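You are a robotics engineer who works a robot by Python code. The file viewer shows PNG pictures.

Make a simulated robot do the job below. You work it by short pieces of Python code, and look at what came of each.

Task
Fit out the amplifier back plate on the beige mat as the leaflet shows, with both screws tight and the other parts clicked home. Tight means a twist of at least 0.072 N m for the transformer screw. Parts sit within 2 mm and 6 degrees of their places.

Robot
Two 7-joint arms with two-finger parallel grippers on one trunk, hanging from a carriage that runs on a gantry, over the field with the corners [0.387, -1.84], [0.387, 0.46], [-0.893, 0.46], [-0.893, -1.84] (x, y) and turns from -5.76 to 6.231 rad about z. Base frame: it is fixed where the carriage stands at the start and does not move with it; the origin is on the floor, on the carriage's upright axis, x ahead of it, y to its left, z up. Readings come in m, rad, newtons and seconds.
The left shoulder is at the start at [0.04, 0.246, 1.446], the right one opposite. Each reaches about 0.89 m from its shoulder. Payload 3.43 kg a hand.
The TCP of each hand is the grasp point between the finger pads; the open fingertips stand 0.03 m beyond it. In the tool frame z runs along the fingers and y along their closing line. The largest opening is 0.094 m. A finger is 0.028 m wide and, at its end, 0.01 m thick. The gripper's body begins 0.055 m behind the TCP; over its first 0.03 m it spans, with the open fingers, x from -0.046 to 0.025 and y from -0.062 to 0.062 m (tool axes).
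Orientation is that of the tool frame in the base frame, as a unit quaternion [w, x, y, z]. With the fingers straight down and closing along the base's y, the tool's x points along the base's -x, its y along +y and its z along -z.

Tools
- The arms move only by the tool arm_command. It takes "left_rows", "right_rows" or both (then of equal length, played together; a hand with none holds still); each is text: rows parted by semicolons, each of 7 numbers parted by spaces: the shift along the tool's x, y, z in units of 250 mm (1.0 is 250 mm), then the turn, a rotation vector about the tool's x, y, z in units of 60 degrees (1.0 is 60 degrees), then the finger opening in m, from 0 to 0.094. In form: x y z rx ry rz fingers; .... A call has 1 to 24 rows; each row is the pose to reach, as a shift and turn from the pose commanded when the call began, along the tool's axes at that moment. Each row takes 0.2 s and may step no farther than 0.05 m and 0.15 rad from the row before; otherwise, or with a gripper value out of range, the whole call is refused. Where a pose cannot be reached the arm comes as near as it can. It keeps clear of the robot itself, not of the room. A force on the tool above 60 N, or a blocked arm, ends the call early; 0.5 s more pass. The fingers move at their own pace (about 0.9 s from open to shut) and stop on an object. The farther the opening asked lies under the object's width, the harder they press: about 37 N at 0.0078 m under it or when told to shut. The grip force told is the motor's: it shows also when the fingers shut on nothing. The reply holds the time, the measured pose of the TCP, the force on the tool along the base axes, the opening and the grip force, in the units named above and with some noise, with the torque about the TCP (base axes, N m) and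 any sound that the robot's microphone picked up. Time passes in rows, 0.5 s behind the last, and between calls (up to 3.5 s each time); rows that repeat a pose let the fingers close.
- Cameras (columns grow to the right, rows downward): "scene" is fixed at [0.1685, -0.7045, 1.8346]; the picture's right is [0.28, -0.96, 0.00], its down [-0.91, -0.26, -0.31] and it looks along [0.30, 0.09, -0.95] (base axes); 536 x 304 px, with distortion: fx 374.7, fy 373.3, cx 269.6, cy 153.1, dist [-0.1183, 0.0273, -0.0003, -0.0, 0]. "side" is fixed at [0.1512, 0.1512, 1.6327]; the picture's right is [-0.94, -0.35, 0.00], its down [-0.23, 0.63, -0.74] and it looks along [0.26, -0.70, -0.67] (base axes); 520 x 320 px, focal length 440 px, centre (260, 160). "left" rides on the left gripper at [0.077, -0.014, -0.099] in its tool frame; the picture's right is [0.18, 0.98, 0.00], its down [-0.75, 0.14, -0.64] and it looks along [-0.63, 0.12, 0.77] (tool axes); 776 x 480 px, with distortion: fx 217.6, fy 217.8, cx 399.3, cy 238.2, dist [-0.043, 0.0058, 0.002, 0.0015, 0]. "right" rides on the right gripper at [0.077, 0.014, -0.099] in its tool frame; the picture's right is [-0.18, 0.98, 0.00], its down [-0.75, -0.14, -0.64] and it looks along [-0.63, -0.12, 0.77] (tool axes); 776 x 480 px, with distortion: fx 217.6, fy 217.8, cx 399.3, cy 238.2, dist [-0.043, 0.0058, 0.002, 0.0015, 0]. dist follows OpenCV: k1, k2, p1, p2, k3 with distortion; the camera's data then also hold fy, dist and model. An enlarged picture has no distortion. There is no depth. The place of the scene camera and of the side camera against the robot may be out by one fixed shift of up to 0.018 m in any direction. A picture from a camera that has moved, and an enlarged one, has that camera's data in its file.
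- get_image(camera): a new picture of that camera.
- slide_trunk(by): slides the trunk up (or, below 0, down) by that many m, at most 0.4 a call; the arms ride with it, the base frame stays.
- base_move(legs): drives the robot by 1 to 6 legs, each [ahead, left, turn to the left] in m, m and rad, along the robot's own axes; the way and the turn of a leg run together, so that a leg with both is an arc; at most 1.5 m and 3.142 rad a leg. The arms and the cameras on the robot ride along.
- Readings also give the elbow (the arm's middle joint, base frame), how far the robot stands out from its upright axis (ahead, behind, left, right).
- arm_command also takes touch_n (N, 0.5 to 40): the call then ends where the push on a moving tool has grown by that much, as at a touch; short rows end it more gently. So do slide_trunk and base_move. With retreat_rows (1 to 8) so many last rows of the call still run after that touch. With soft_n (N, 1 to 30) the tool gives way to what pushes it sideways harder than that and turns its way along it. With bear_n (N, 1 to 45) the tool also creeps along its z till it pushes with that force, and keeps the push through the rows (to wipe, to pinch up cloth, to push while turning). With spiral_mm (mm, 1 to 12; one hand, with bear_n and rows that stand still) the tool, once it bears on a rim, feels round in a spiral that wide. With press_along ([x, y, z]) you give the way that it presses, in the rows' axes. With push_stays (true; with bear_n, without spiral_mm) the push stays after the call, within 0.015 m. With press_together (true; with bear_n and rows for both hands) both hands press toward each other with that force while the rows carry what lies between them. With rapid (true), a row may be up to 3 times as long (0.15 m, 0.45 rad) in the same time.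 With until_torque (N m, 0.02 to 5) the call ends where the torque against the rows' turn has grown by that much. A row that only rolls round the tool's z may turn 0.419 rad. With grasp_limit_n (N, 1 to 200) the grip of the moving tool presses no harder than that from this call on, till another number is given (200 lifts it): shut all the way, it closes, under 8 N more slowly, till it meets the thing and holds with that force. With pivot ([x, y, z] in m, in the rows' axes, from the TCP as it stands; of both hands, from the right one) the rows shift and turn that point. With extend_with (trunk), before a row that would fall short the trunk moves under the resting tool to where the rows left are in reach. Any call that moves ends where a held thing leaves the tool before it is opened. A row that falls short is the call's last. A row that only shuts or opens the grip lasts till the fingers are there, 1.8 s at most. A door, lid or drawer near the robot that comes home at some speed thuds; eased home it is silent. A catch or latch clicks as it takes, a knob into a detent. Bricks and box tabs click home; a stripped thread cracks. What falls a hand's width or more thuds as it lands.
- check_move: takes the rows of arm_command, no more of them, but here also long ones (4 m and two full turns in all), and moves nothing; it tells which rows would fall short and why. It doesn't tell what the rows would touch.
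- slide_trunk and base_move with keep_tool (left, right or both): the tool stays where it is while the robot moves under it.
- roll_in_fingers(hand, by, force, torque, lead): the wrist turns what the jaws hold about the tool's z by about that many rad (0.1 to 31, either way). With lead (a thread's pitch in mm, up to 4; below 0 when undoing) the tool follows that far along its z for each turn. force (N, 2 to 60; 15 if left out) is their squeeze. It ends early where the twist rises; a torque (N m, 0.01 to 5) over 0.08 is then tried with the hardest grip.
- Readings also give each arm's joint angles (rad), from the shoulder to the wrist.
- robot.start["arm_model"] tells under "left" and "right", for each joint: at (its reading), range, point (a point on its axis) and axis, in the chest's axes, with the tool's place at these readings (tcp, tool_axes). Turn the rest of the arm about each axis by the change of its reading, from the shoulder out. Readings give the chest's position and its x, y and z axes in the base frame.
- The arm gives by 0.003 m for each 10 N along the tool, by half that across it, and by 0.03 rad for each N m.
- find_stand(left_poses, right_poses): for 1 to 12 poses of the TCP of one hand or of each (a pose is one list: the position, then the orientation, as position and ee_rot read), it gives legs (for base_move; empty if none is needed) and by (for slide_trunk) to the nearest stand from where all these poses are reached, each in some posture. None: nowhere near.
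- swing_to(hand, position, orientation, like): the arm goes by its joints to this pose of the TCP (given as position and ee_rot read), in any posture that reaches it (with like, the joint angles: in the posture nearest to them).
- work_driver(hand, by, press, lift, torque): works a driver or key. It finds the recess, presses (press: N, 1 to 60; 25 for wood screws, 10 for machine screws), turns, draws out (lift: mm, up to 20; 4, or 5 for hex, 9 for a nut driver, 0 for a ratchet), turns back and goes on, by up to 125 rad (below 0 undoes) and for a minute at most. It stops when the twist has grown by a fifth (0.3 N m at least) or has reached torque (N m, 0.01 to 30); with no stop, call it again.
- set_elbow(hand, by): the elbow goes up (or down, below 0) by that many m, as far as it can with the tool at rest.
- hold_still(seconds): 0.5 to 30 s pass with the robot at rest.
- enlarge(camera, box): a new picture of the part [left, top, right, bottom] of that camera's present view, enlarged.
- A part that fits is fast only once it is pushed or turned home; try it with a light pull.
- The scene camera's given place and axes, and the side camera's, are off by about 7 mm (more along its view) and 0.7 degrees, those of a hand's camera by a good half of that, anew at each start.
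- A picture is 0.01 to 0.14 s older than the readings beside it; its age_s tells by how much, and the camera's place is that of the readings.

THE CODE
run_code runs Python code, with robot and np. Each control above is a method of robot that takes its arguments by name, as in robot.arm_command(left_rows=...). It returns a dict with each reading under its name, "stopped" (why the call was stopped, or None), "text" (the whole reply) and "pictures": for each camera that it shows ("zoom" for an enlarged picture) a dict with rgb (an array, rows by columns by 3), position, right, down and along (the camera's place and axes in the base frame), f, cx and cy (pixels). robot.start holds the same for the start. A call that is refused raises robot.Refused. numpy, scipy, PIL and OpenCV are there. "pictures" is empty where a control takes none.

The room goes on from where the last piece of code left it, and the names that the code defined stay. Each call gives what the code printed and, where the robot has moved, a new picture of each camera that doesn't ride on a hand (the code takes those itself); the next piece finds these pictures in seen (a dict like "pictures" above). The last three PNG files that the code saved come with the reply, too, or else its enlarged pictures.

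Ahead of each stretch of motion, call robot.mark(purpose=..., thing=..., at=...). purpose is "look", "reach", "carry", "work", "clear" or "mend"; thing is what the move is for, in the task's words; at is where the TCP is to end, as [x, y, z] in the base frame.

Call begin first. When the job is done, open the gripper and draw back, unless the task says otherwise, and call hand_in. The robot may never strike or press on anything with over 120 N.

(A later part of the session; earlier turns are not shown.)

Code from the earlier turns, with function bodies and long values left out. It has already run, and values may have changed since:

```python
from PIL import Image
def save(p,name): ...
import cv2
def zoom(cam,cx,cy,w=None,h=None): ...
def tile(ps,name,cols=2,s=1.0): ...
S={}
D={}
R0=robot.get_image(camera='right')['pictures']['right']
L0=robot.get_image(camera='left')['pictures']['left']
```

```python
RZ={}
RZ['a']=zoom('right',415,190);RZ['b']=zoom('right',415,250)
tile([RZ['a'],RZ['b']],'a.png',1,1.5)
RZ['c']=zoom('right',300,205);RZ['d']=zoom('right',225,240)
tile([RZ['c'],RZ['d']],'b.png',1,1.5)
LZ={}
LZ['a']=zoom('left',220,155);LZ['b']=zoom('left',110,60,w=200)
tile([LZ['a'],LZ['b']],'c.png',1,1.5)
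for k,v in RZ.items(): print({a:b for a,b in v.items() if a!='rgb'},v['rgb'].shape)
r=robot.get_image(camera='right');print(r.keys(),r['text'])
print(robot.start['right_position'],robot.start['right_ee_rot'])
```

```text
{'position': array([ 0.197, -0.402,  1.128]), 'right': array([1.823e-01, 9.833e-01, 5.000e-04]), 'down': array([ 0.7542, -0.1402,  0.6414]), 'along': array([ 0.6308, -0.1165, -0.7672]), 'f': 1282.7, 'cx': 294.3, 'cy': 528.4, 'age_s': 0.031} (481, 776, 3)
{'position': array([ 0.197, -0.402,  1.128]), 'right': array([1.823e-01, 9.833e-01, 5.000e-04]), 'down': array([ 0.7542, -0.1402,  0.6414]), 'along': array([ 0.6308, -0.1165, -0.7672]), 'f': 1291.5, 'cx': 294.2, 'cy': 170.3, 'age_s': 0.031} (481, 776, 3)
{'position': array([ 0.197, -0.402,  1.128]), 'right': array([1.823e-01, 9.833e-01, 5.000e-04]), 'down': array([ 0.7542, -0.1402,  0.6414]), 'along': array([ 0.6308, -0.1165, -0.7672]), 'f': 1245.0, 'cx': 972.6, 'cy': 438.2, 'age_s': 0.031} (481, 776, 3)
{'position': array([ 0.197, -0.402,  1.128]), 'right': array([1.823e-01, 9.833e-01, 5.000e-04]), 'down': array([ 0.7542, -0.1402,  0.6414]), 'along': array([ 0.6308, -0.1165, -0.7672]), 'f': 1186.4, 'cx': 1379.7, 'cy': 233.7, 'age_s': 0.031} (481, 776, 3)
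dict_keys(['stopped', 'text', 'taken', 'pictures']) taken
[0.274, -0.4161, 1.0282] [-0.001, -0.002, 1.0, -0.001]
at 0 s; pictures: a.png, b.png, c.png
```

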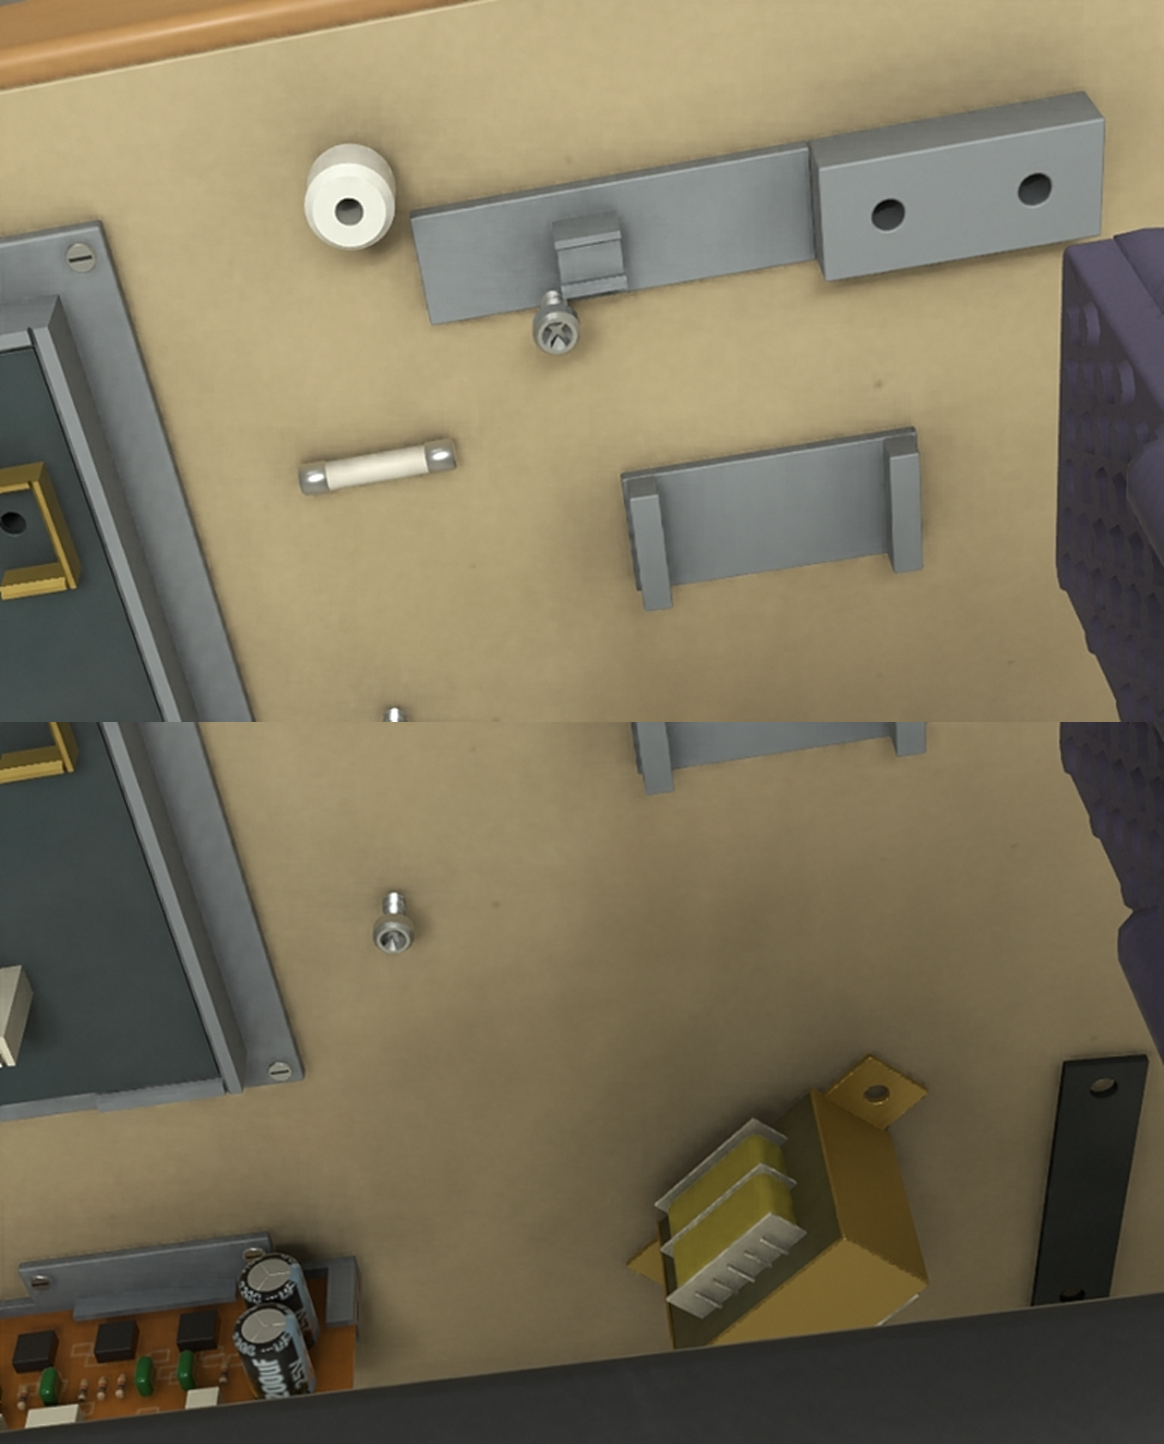

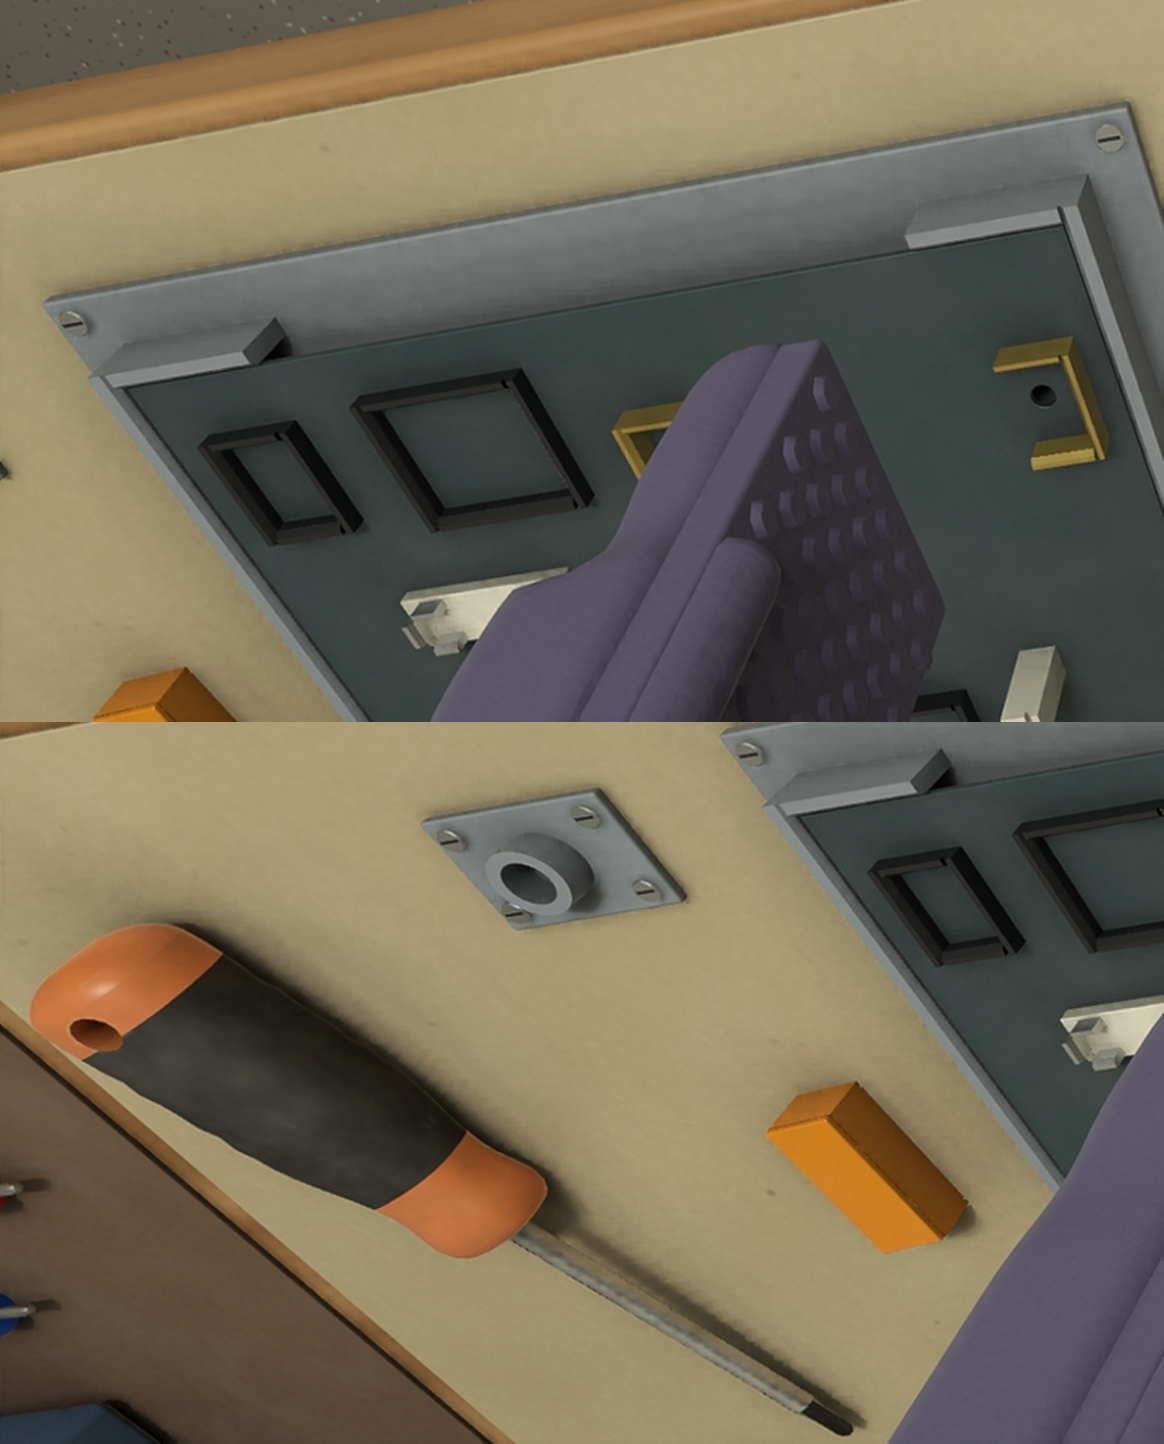

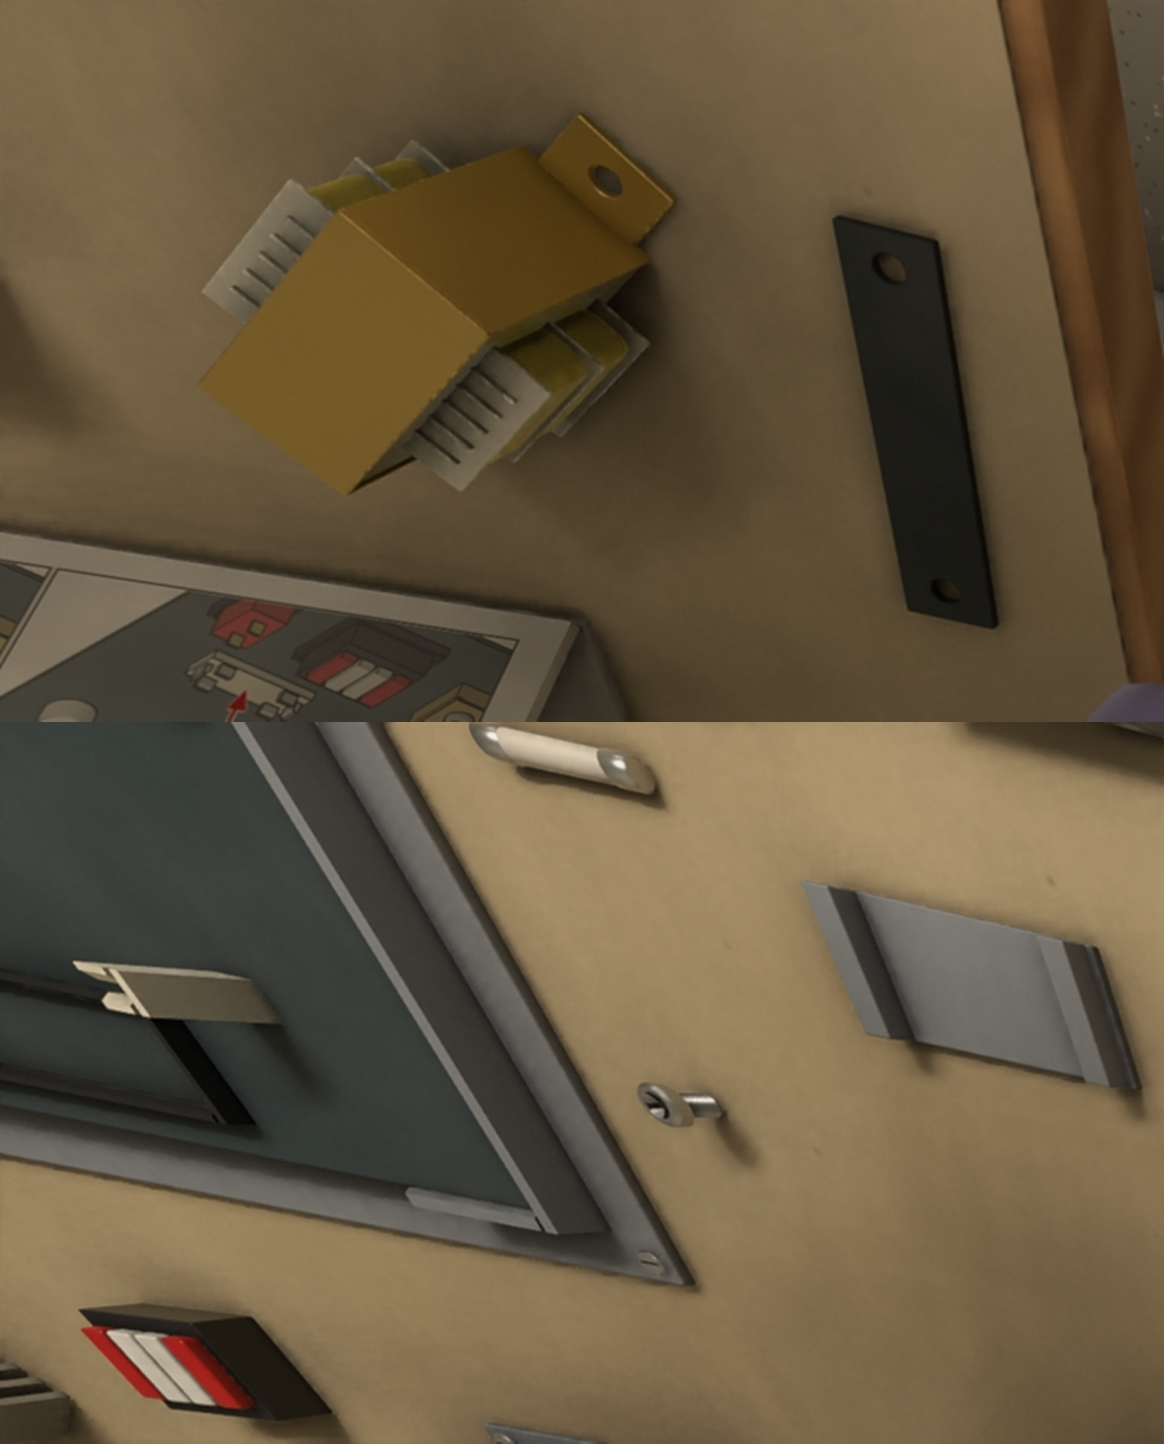

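```python
from scipy.spatial.transform import Rotation as Rot
from scipy.optimize import least_squares
np.set_printoptions(precision=4,suppress=True,linewidth=160)
OBS=[]  # (cam, shot, pic, name, u, v)
def add(cam,shot,p,s,off,xoff=0,**pts):
    for n,(u,v) in pts.items(): OBS.append((cam,shot,p,n,(u+0.5-xoff)/s,(v+0.5-off)/s))
add('scene',0,S['tr'],2,0,padF=(345,102),padN=(225,352),trL=(414,431),tA=(387,297),tB=(601,197),tC=(645,283),tD=(432,384))
add('scene',0,S['left'],2,612,s1=(757,666),s2=(431,969),bush=(519,1124),fNL=(746,1175),hL=(909,1011),k1=(256,801),k2=(686,638),k3=(625,791))
add('scene',0,S['p1'],2,0,fFL=(187,29),fFR=(1060,266),hB=(903,354),hL=(145,486),hR=(453,572))
add('scene',0,S['p2'],2,612,hL=(194,763),hR=(501,849),fNL=(30,930),fNR=(937,1188))
add('scene',0,S['drv2'],2,612,gFL=(266,932),gNL=(246,1013),gNR=(386,1053),ring=(330,988))
add('scene',0,S['drv'],2,0,k4=(507,300),fFR=(212,50),hB=(57,137))
add('side',0,D['a'],2,0,bush=(864,41),s2=(660,127),k1=(389,395))
add('side',0,D['b'],2,640,fFL=(187,778),fNL=(920,987),hL=(745,795),s1=(303,929),bush=(864,1155),k2=(237,1049),k3=(425,1113))
add('side',0,D['c'],2,0,hL=(674,475),hR=(788,224),fFL=(116,458))
add('side',0,D['d'],2,640,hB=(497,935),fFR=(402,851))
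add('side',0,D['e'],2,0,trL=(398,521),tB=(211,138),tC=(342,98),tD=(424,316),tA=(291,357))
add('side',0,D['h'],2,640,padN=(383,959),trL=(553,746))
add('side',0,D['g'],2,0,k4=(755,373))
add('right',0,RZ['a'],1.5,0,bush=(349,211),fNL=(80,258),s2=(557,335),hL=(12,522),k1=(879,384))
add('right',0,RZ['b'],1.5,722,s1=(393,939),fFL=(279,1072),trL=(876,1094),padN=(1103,1087),tD=(844,1239),tA=(928,1283),k2=(495,904))
add('right',0,RZ['c'],1.5,0,fNR=(73,324),fNL=(1109,138),hL=(1043,396))
add('right',0,RZ['d'],1.5,722,gNR=(449,841),gNL=(584,817),gFL=(645,890),ring=(528,882),k4=(770,1192))
add('left',0,LZ['a'],1.5,0,trL=(605,180),padN=(889,267),padF=(944,590),tD=(342,212),tA=(490,335),tB=(347,494),tC=(199,384))
add('left',0,LZ['b'],1.5,722,s1=(656,1104),fFL=(649,1263),k1=(1050,881),k2=(817,1151),k3=(727,944))
CORR={c:np.zeros(6) for c in ['scene','side','left','right']}
SHOT={}
def camRT(cam,p,corr=None,shot=None):
    R=np.stack([p['right'],p['down'],p['along']],1); U,_,Vt=np.linalg.svd(R);R=U@Vt
    c=CORR[cam] if corr is None else corr
    if shot is not None: c=c+shot
    return R@Rot.from_rotvec(c[3:]).as_matrix(), np.asarray(p['position'])+R@c[:3]
def proj(cam,p,X,corr=None,shot=None):
    R,t=camRT(cam,p,corr,shot); q=(np.asarray(X)-t)@R
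    return np.stack([p['f']*q[...,0]/q[...,2]+p['cx'],p['f']*q[...,1]/q[...,2]+p['cy']],-1)
def ray(cam,p,u,v,shot=None):
    R,t=camRT(cam,p,None,shot); d=R@np.array([(u-p['cx'])/p['f'],(v-p['cy'])/p['f'],1]); return t,d/np.linalg.norm(d)
def tri(rays):
    A=sum(np.eye(3)-np.outer(d,d) for t,d in rays); b=sum((np.eye(3)-np.outer(d,d))@t for t,d in rays)
    X=np.linalg.solve(A,b); return X
PTS={}
LEVEL=[['fNL','fNR','fFL','fFR'],['k1','k2','k3','k4'],['hL','hR','hB'],['gNR','gNL','gFL'],['padN','padF'],['tA','tB','tC','tD']]
EXTRA=[] # (name, axis, value, sigma)
def BA(verbose=True):
    names=sorted(set(o[3] for o in OBS)); cams=list(CORR)
    shots=sorted(set((o[0],o[1]) for o in OBS if o[0] in('left','right')),key=str)
    for n in names:
        if n not in PTS: PTS[n]=tri([ray(o[0],o[2],o[4],o[5]) for o in OBS if o[3]==n])
    x0=np.concatenate([CORR[c] for c in cams]+[SHOT.get(s,np.zeros(6)) for s in shots]+[PTS[n] for n in names])
    groups={}
    for o in OBS: groups.setdefault((o[0],o[1],id(o[2])),[]).append(o)
    def un(x):
        C={c:x[6*i:6*i+6] for i,c in enumerate(cams)}; k=24
        Sh={s:x[k+6*i:k+6*i+6] for i,s in enumerate(shots)}; k+=6*len(shots)
        P={n:x[k+3*i:k+3*i+3] for i,n in enumerate(names)}; return C,Sh,P
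    def res(x):
        C,Sh,P=un(x); r=[]
        for (c,s,_),os in groups.items():
            uv=proj(c,os[0][2],np.array([P[o[3]] for o in os]),C[c],Sh.get((c,s)))
            r.append(((uv-np.array([o[4:6] for o in os]))/0.6).ravel())
        for c in cams:
            sg=np.array([.007,.007,.010,.008,.008,.008]) if c in('scene','side') else np.array([.0025,.0025,.003,.005,.005,.005])
            r.append(C[c]/sg)
        for s in shots: r.append(Sh[s]/np.array([.0004]*3+[.0012]*3))
        for g in LEVEL:
            z=np.array([P[n][2] for n in g if n in P]); r.append((z-z.mean())/0.0002)
        for n,a,v,sg in EXTRA: r.append([(P[n][a]-v)/sg])
        return np.concatenate(r)
    sol=least_squares(res,x0,x_scale=0.001,loss='soft_l1',f_scale=2)
    C,Sh,P=un(sol.x); CORR.update(C);SHOT.update(Sh);PTS.update(P)
    cov=np.linalg.inv(sol.jac.T@sol.jac); sd=un(np.sqrt(np.diag(cov)))
    e=[(np.linalg.norm(proj(o[0],o[2],P[o[3]],None,Sh.get((o[0],o[1])))-np.array(o[4:6])),o[0],o[1],o[3]) for o in OBS]
    print('rms',np.sqrt(np.mean([a[0]**2 for a in e])),[(round(a[0],1),)+a[1:] for a in sorted(e,key=lambda a:-a[0])[:5]])
    for c in cams: print(c,C[c],sd[0][c])
    if verbose:
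        for s in shots: print(s,Sh[s])
        for n in names: print(n,P[n],sd[2][n])
BA()
```

```text
rms 0.3725126044100269 [(np.float64(1.1), 'side', 0, 'tD'), (np.float64(1.0), 'side', 0, 'tA'), (np.float64(0.9), 'right', 0, 'tD'), (np.float64(0.7), 'right', 0, 'hL'), (np.float64(0.7), 'side', 0, 'trL')]
scene [-0.005  -0.0044  0.0102 -0.0012 -0.0006  0.0008] [0.0047 0.0038 0.0058 0.0033 0.0037 0.003 ]
side [-0.0075  0.0034  0.0041  0.0012  0.0009  0.0024] [0.0028 0.0025 0.0048 0.0017 0.0028 0.0026]
left [ 0.001   0.0013 -0.0003 -0.0082 -0.002   0.0001] [0.0022 0.002  0.0022 0.0032 0.0028 0.0028]
right [-0.003  -0.0012 -0.0012  0.004   0.0047 -0.0011] [0.0024 0.002  0.0022 0.0024 0.0026 0.0026]
('left', 0) [ 0.      0.     -0.     -0.0004 -0.0001  0.    ]
('right', 0) [-0.0001 -0.     -0.      0.0002  0.0002 -0.0001]
bush [ 0.3287 -0.4444  0.7987] [0.0023 0.0026 0.0036]
fFL [ 0.4967 -0.4974  0.7853] [0.0029 0.003  0.0037]
fFR [ 0.4973 -0.7203  0.7853] [0.0031 0.0044 0.0037]
fNL [ 0.3339 -0.4976  0.7853] [0.0023 0.0029 0.0037]
fNR [ 0.3344 -0.7205  0.7853] [0.0026 0.0044 0.0037]
gFL [ 0.3624 -0.7678  0.7841] [0.0027 0.0047 0.0037]
gNL [ 0.3425 -0.7679  0.7841] [0.0027 0.0047 0.0037]
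gNR [ 0.3426 -0.802   0.7841] [0.0027 0.0049 0.0037]
hB [ 0.462  -0.6892  0.7963] [0.0029 0.0042 0.0036]
hL [ 0.3811 -0.5246  0.7963] [0.0024 0.0031 0.0036]
hR [ 0.3813 -0.6008  0.7964] [0.0025 0.0036 0.0036]
k1 [ 0.3906 -0.3499  0.78  ] [0.0024 0.0023 0.0037]
k2 [ 0.4602 -0.4389  0.7799] [0.0027 0.0027 0.0037]
k3 [ 0.4182 -0.4371  0.78  ] [0.0025 0.0027 0.0037]
k4 [ 0.4571 -0.8051  0.7799] [0.0031 0.005  0.0037]
padF [ 0.6168 -0.308   0.7827] [0.0035 0.0024 0.0038]
padN [ 0.5405 -0.3021  0.7826] [0.003  0.0023 0.0037]
ring [ 0.3525 -0.7851  0.7908] [0.0027 0.0048 0.0037]
s1 [ 0.4543 -0.4613  0.7947] [0.0026 0.0028 0.0036]
s2 [ 0.3589 -0.4114  0.799 ] [0.0023 0.0025 0.0036]
tA [ 0.5491 -0.3537  0.8297] [0.003  0.0024 0.0034]
tB [ 0.5895 -0.3959  0.8296] [0.0033 0.0026 0.0034]
tC [ 0.57   -0.4142  0.8298] [0.0032 0.0027 0.0034]
tD [ 0.5301 -0.3719  0.8296] [0.0029 0.0025 0.0034]
trL [ 0.5334 -0.3566  0.7819] [0.003  0.0024 0.0037]
at 0 s; pictures: none, as the robot has not moved
```

```python
def rS(k,u,v): return ray('scene',S[k],(u+.5)/2,((v%612)+.5)/2)
def rD(k,u,v): return ray('side',D[k],(u+.5)/2,((v%640)+.5)/2)
def rR(k,u,v): return ray('right',RZ[k],(u+.5)/1.5,((v%722)+.5)/1.5,SHOT[('right',0)])
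def rL(k,u,v): return ray('left',LZ[k],(u+.5)/1.5,((v%722)+.5)/1.5,SHOT[('left',0)])
def onz(r,z): t,d=r; return t+d*(z-t[2])/d[2]
def T(n,*rs):
    X=tri(rs); e=max(np.linalg.norm(np.cross(X-t,d)) for t,d in rs); print(n,X,round(e*1000,2)); return X
# heat sink top corners
T('hs',rS('hs',263,765),rD('g',181,346));T('hs',rS('hs',321,728),rD('g',145,302));T('hs',rS('hs',462,928),rD('g',369,231));T('hs',rS('hs',404,967),rD('g',401,270));T('hsbot',rS('hs',241,836),rD('g',186,505))
# clip
T('clip',rS('hs',788,833),rD('g',263,128));T('clip',rS('hs',851,840),rD('g',279,93));T('clip',rS('hs',843,962),rD('g',398,106));T('clip',rS('hs',780,955),rD('g',384,142));T('clipbot',rS('hs',768,972),rD('g',386,183))
# cover
T('cov',rS('drv',328,183),rD('g',641,441));T('cov',rS('drv',400,194),rD('g',660,394));T('cov',rS('drv',376,369),rD('g',835,424));T('cov',rS('drv',302,357),rD('g',818,471));T('covbot',rS('drv',293,370),rD('g',818,514))
# terminal
T('term',rS('pcb',679,399),rD('f',635,808));T('term',rS('pcb',797,420),rD('f',678,719));T('term',rS('pcb',778,514),rD('f',781,740));T('term',rS('pcb',659,493),rD('f',740,828));T('termbot',rS('pcb',657,511),rD('f',742,864))
T('lever',rS('pcb',668,475),rD('f',728,800))
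# switch
T('sw',rS('pcb',775,230),rD('f',461,722));T('sw',rS('pcb',828,280),rD('f',528,686));T('sw',rS('pcb',790,315),rD('f',562,713));T('sw',rS('pcb',735,264),rD('f',495,751));T('swbot',rS('pcb',788,335),rD('f',564,755));T('swpin',rS('pcb',769,250),rD('f',491,708))
# pcb
T('pcb',rS('pcb',153,158),rD('f',316,1070));T('pcb',rS('pcb',586,268),rD('f',534,738))
T('capend',rS('pcb',197,282),rD('f',460,1098),rR('b',265,1327))
# guides
T('gL',rS('p1',299,257),rD('c',418,331));T('gR',rS('p1',728,373),rD('d',508,1059));T('gLtop',rS('p1',293,227),rD('c',416,254));T('gRtop',rS('p1',773,322),rD('d',485,953))
# fuse holder
T('fh',rS('p1',660,473),rD('d',613,1107));T('fh',rS('p1',646,525),rD('d',667,1117));T('fh',rS('p1',806,568),rD('d',720,1005))
# bracket
T('br',rS('p1',119,417),rD('c',601,468));T('br',rS('p1',85,517),rD('c',716,498))
# driver
T('tip',rS('hs',725,1056),rD('g',469,205),rR('d',852,1434));T('black',rS('hs',729,1114),rD('g',531,204),rR('d',809,1407));T('hole',rS('drv2',782,1060),rR('d',96,1033))
# leaflet
T('leafBL',rS('tr',697,105),rD('e',21,205),rL('a',578,621));T('leafBR',rS('hs',734,692),rD('g',106,168))
T('fuse',rS('left',642,912),rD('b',587,1087),rR('a',377,466))
def ortho(cam,p,c,z,half=(0.03,0.03),res=0.0001,shot=None,grid=0.005,gain=1.3):
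    # top view: up=+x, left=+y
    xs=c[0]+half[0]-np.arange(int(2*half[0]/res))*res; ys=c[1]+half[1]-np.arange(int(2*half[1]/res))*res
    X=np.stack(list(np.meshgrid(xs,ys,indexing='ij'))+[np.full((len(xs),len(ys)),z)],-1)
    uv=(proj(cam,p,X,None,shot)-0.5).astype(np.float32)
    im=cv2.remap(np.asarray(p['rgb']).astype(np.uint8),uv[...,0],uv[...,1],cv2.INTER_CUBIC)
    im=(255*np.clip(im/255.,0,1)**(1/gain)).astype(np.uint8)
    if grid:
        for i in range(-40,41):
            for j in range(-40,41):
                cv2.circle(im,(int(round((half[1]+j*grid)/res)),int(round((half[0]+i*grid)/res))),3 if i==j==0 else 1,(0,255,255) if i and j else (255,0,255),-1)
    return im
lt=zoom('scene',300,40,w=190); ls=zoom('side',140,110,w=220)
tile([lt,ls],'a.png',1,2)
```

```text
hs [ 0.5711 -0.7095  0.8312] 0.66
hs [ 0.5846 -0.7206  0.832 ] 0.03
hs [ 0.5444 -0.7651  0.8315] 0.01
hs [ 0.5315 -0.7541  0.8312] 0.26
hsbot [ 0.5719 -0.7094  0.7802] 0.18
clip [ 0.6054 -0.8402  0.7929] 0.15
clip [ 0.6075 -0.8557  0.793 ] 0.44
clip [ 0.5753 -0.8601  0.7939] 0.3
clip [ 0.5731 -0.8448  0.7936] 0.17
clipbot [ 0.5729 -0.8448  0.7801] 0.29
cov [ 0.47   -0.7554  0.7938] 0.13
cov [ 0.4715 -0.7728  0.7947] 0.2
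cov [ 0.4278 -0.7773  0.7944] 0.37
cov [ 0.4262 -0.7596  0.794 ] 0.1
covbot [ 0.4256 -0.7591  0.7807] 0.2
term [ 0.5617 -0.6303  0.7921] 0.37
term [ 0.5638 -0.66    0.7939] 0.37
term [ 0.5384 -0.6618  0.7938] 0.6
term [ 0.5362 -0.6321  0.7926] 0.51
termbot [ 0.5359 -0.6321  0.7809] 0.17
lever [ 0.5392 -0.6334  0.7993] 0.29
sw [ 0.6115 -0.6416  0.7936] 0.39
sw [ 0.6017 -0.6579  0.7943] 0.46
sw [ 0.5897 -0.6512  0.7952] 0.43
sw [ 0.5994 -0.6344  0.7945] 0.5
swbot [ 0.5902 -0.6515  0.7811] 0.25
swpin [ 0.6032 -0.6419  0.8004] 0.26
pcb [ 0.5708 -0.4941  0.8356] 0.15
pcb [ 0.5716 -0.6028  0.8353] 0.61
capend [ 0.548  -0.511   0.8192] 1.06
gL [ 0.4453 -0.5431  0.7971] 0.24
gR [ 0.4454 -0.6503  0.797 ] 0.35
gLtop [ 0.4455 -0.5432  0.8211] 0.09
gRtop [ 0.4539 -0.6582  0.8204] 0.4
fh [ 0.4169 -0.6414  0.7995] 0.2
fh [ 0.4039 -0.6417  0.8004] 0.04
fh [ 0.4042 -0.6806  0.8002] 0.06
br [ 0.3938 -0.5149  0.8041] 0.01
br [ 0.3686 -0.5148  0.805 ] 0.14
tip [ 0.547  -0.8382  0.785 ] 0.43
black [ 0.5319 -0.842   0.7865] 0.88
hole [ 0.3615 -0.8871  0.8112] 0.12
leafBL [ 0.6412 -0.3977  0.7842] 0.65
leafBR [ 0.6423 -0.8204  0.7844] 0.39
fuse [ 0.3892 -0.452   0.7832] 0.25
at 0 s; pictures: a.png
```

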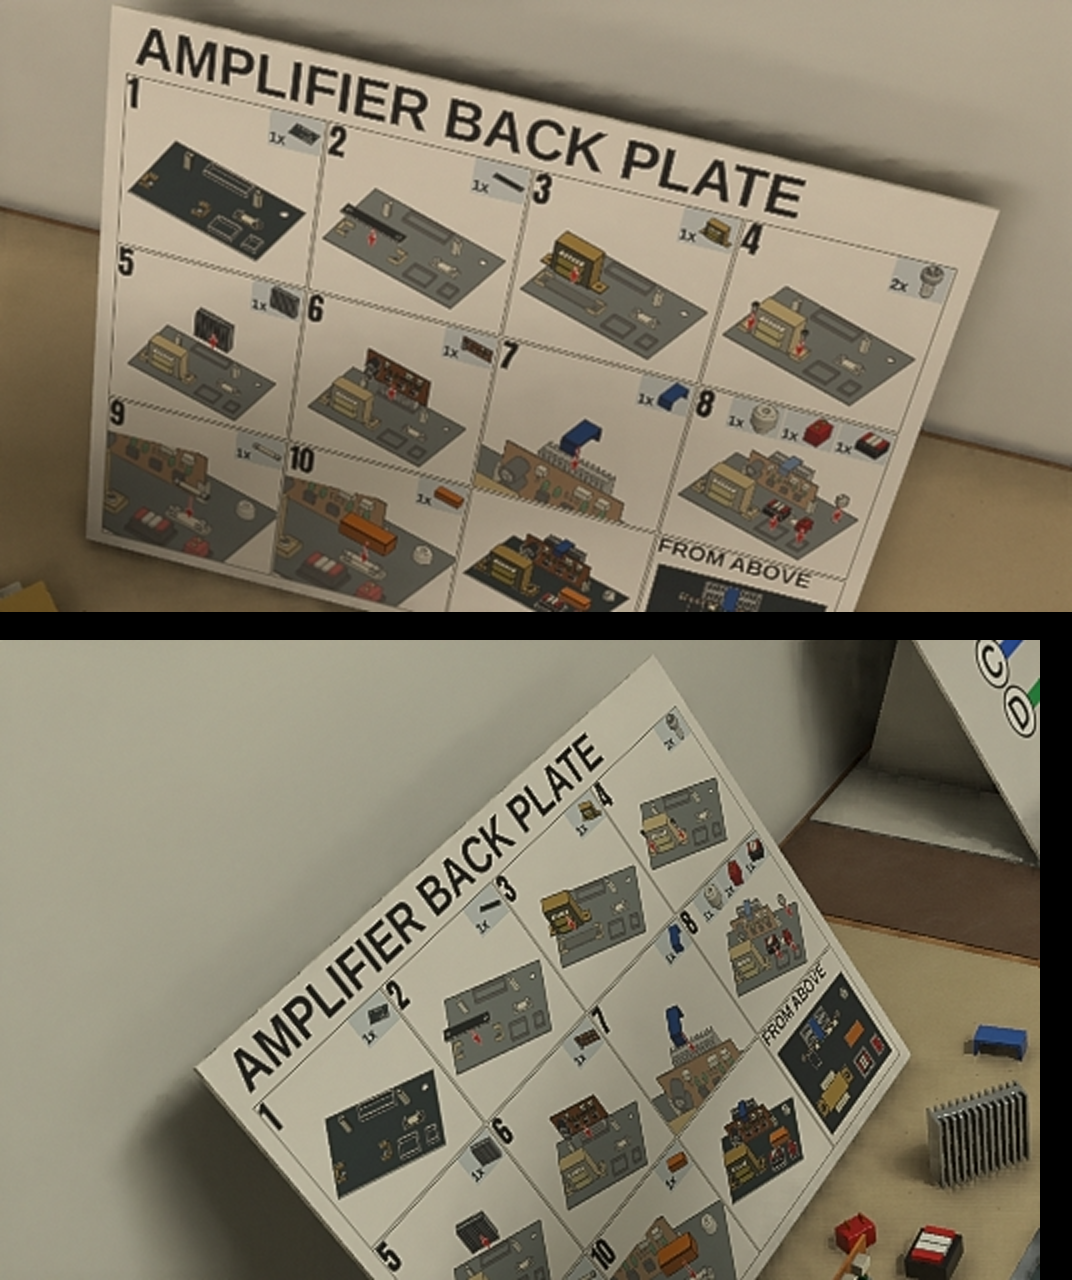

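```python
TL=T('TL',ray('scene',lt,111/2,5/2),ray('side',ls,195/2,(1070-640)/2));TR=T('TR',ray('scene',lt,999/2,210/2),ray('side',ls,654/2,(655-640)/2))
fa=zoom('scene',338,111)
BL=np.array([0.6412,-0.3977,0.7842]);BR=np.array([0.6423,-0.8204,0.7844])
ex=(BR-BL)/np.linalg.norm(BR-BL); ey=(TL-BL)/np.linalg.norm(TL-BL)
def leaf(p,u0,u1,v0,v1,res=0.0001,cam='scene'):
    U,V=np.meshgrid(np.arange(u0,u1,res),np.arange(v1,v0,-res))
    X=BL+U[...,None]*ex+V[...,None]*ey
    uv=(proj(cam,p,X)-.5).astype(np.float32)
    im=cv2.remap(np.asarray(p['rgb']).astype(np.uint8),uv[...,0],uv[...,1],cv2.INTER_CUBIC)
    return (255*(im/255.)**0.65).astype(np.uint8)
Image.fromarray(leaf(fa,0.31,0.42,0.005,0.09)).save('a.png')
pl=zoom('scene',264,182,w=130)
Image.fromarray(ortho('scene',pl,(0.415,-0.609),0.7965,(0.085,0.11),0.0002,grid=0.01,gain=1.6)).save('b.png')
f7=zoom('scene',305,80)
Image.fromarray(leaf(f7,0.2,0.42,0.09,0.21,0.00015)).save('c.png')
```

```text
TL [ 0.7913 -0.3962  1.0461] 0.02
TR [ 0.7924 -0.8183  1.047 ] 0.92
at 0 s; pictures: a.png, b.png, c.png
```

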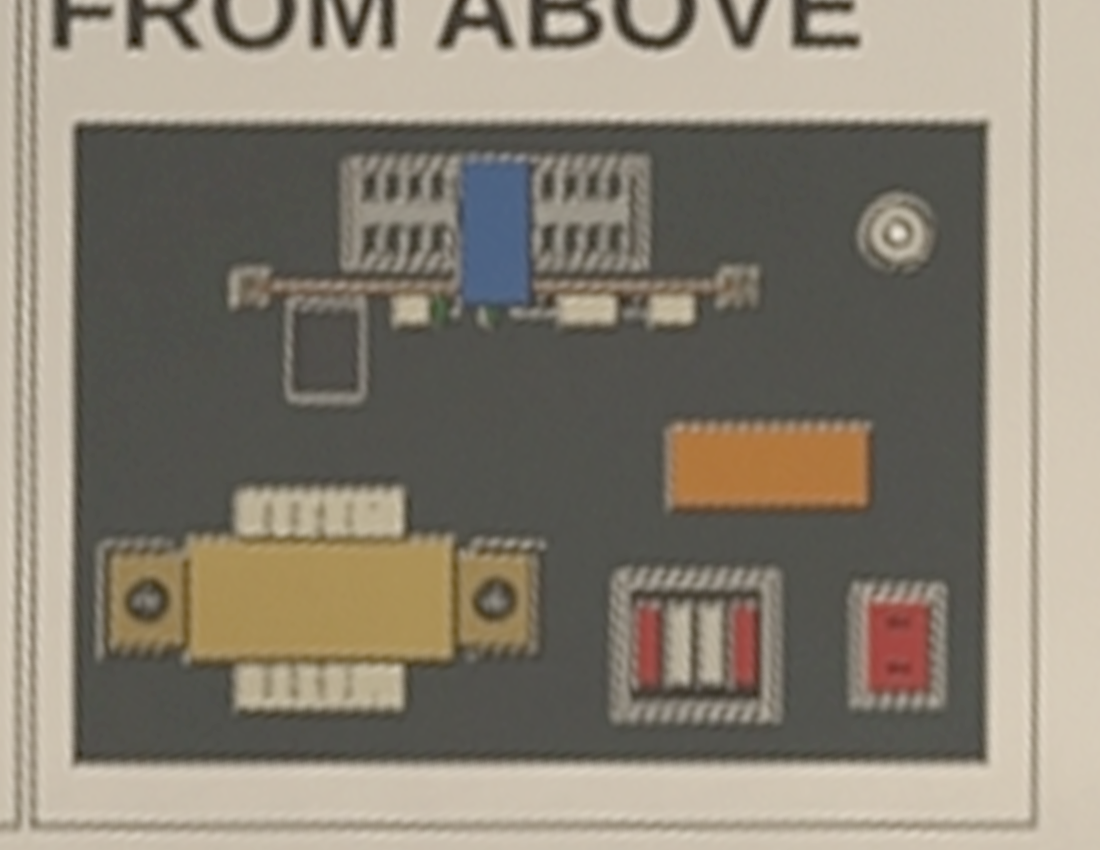

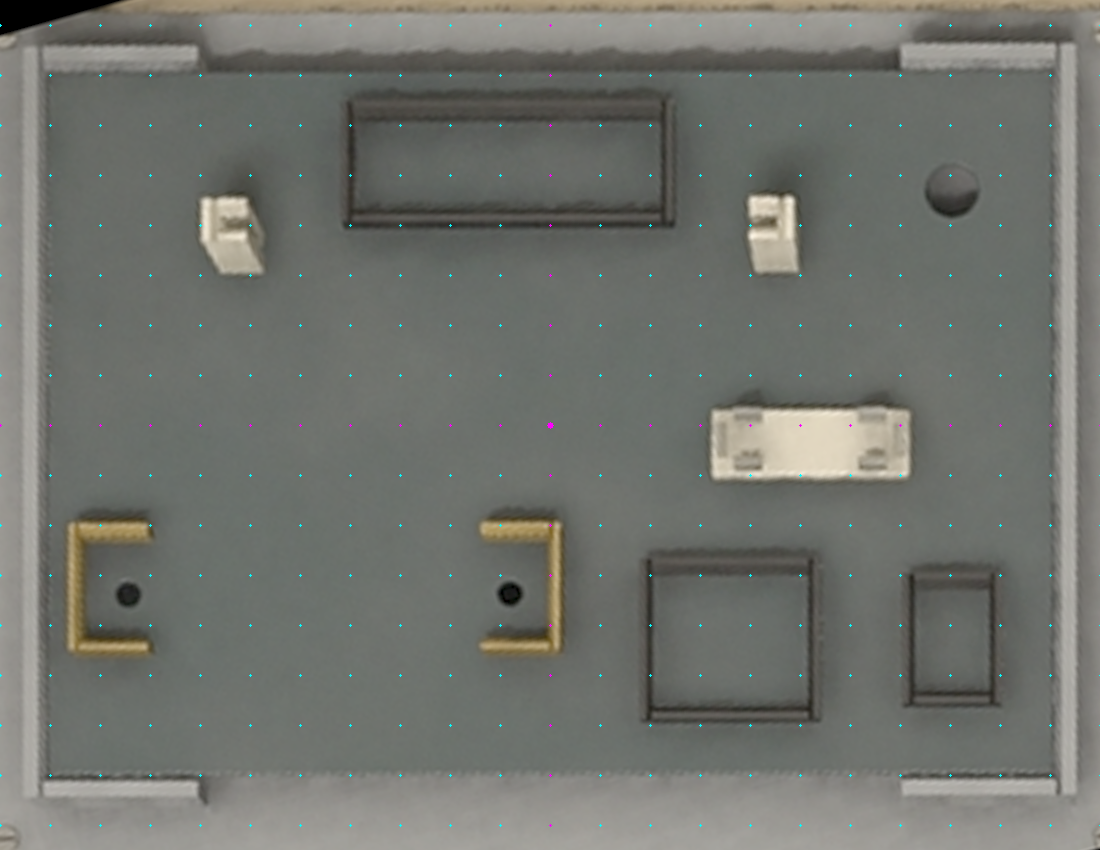

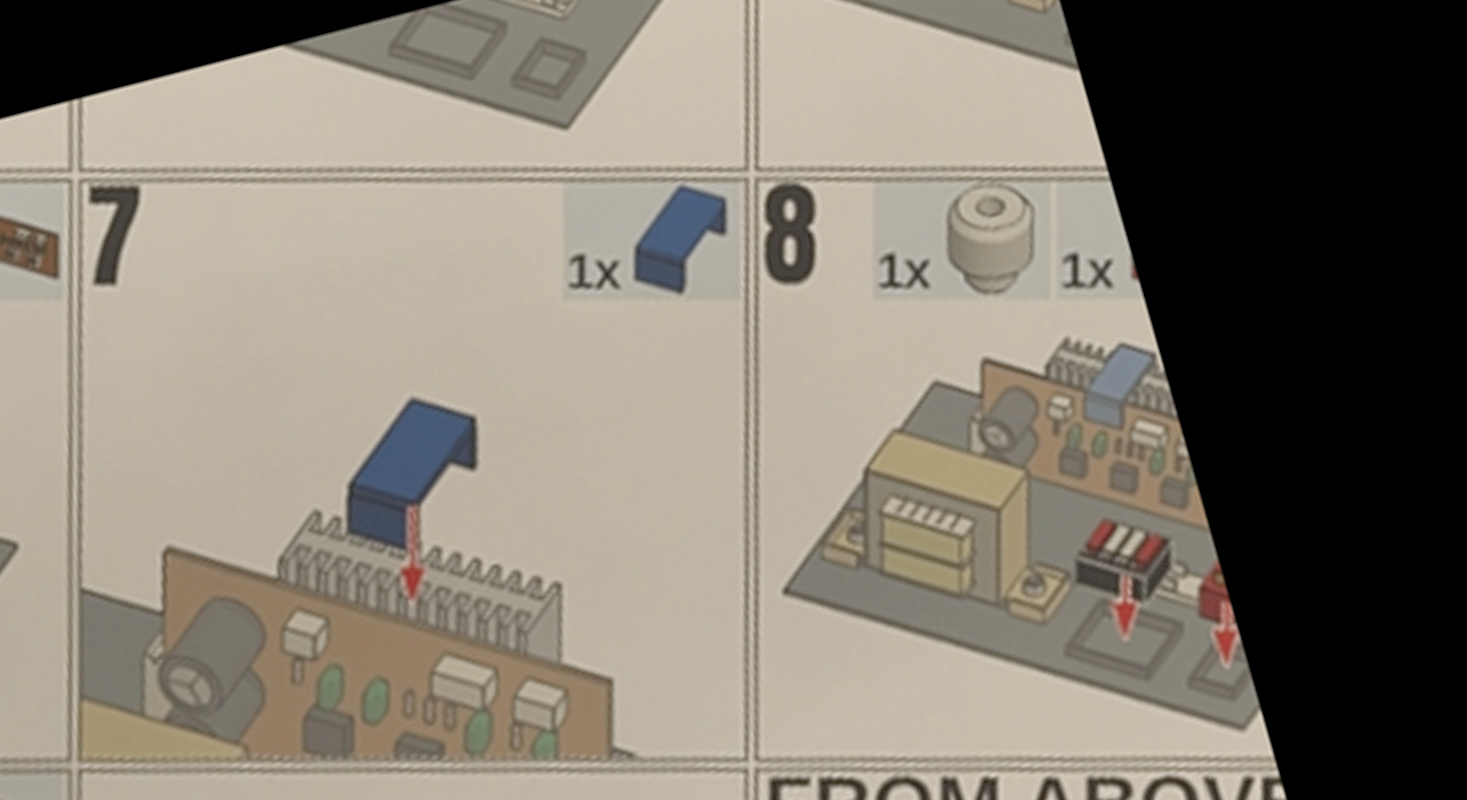

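```python
D['i']=zoom('side',312,203);D['j']=zoom('side',328,162)
tile([D['j'],D['i']],'a.png',1,2)
S['g']=zoom('scene',160,185,w=110);S['e']=zoom('scene',350,235)
tile([S['g'],S['e']],'b.png',1,2)
RZ['f1']=zoom('right',290,250,w=190);RZ['f2']=zoom('right',510,225,w=190)
tile([RZ['f1'],RZ['f2']],'c.png',1,1.5)
T('cradle',rS('left',362,1014),rD('a',714,227),rR('a',622,230));T('cradle',rS('left',421,987),rD('a',681,166),rR('a',562,298))
T('strip',rS('left',538,1002),rD('a',698,79),rR('a',432,324))
T('coil',rS('tr',494,415),rD('e',467,286),rR('b',772,1213))
```

```text
cradle [ 0.3437 -0.3973  0.7929] 1.0
cradle [ 0.3545 -0.4091  0.7925] 0.84
strip [ 0.3601 -0.4351  0.7837] 0.76
coil [ 0.5296 -0.3869  0.8203] 0.22
at 0 s; pictures: a.png, b.png, c.png
```

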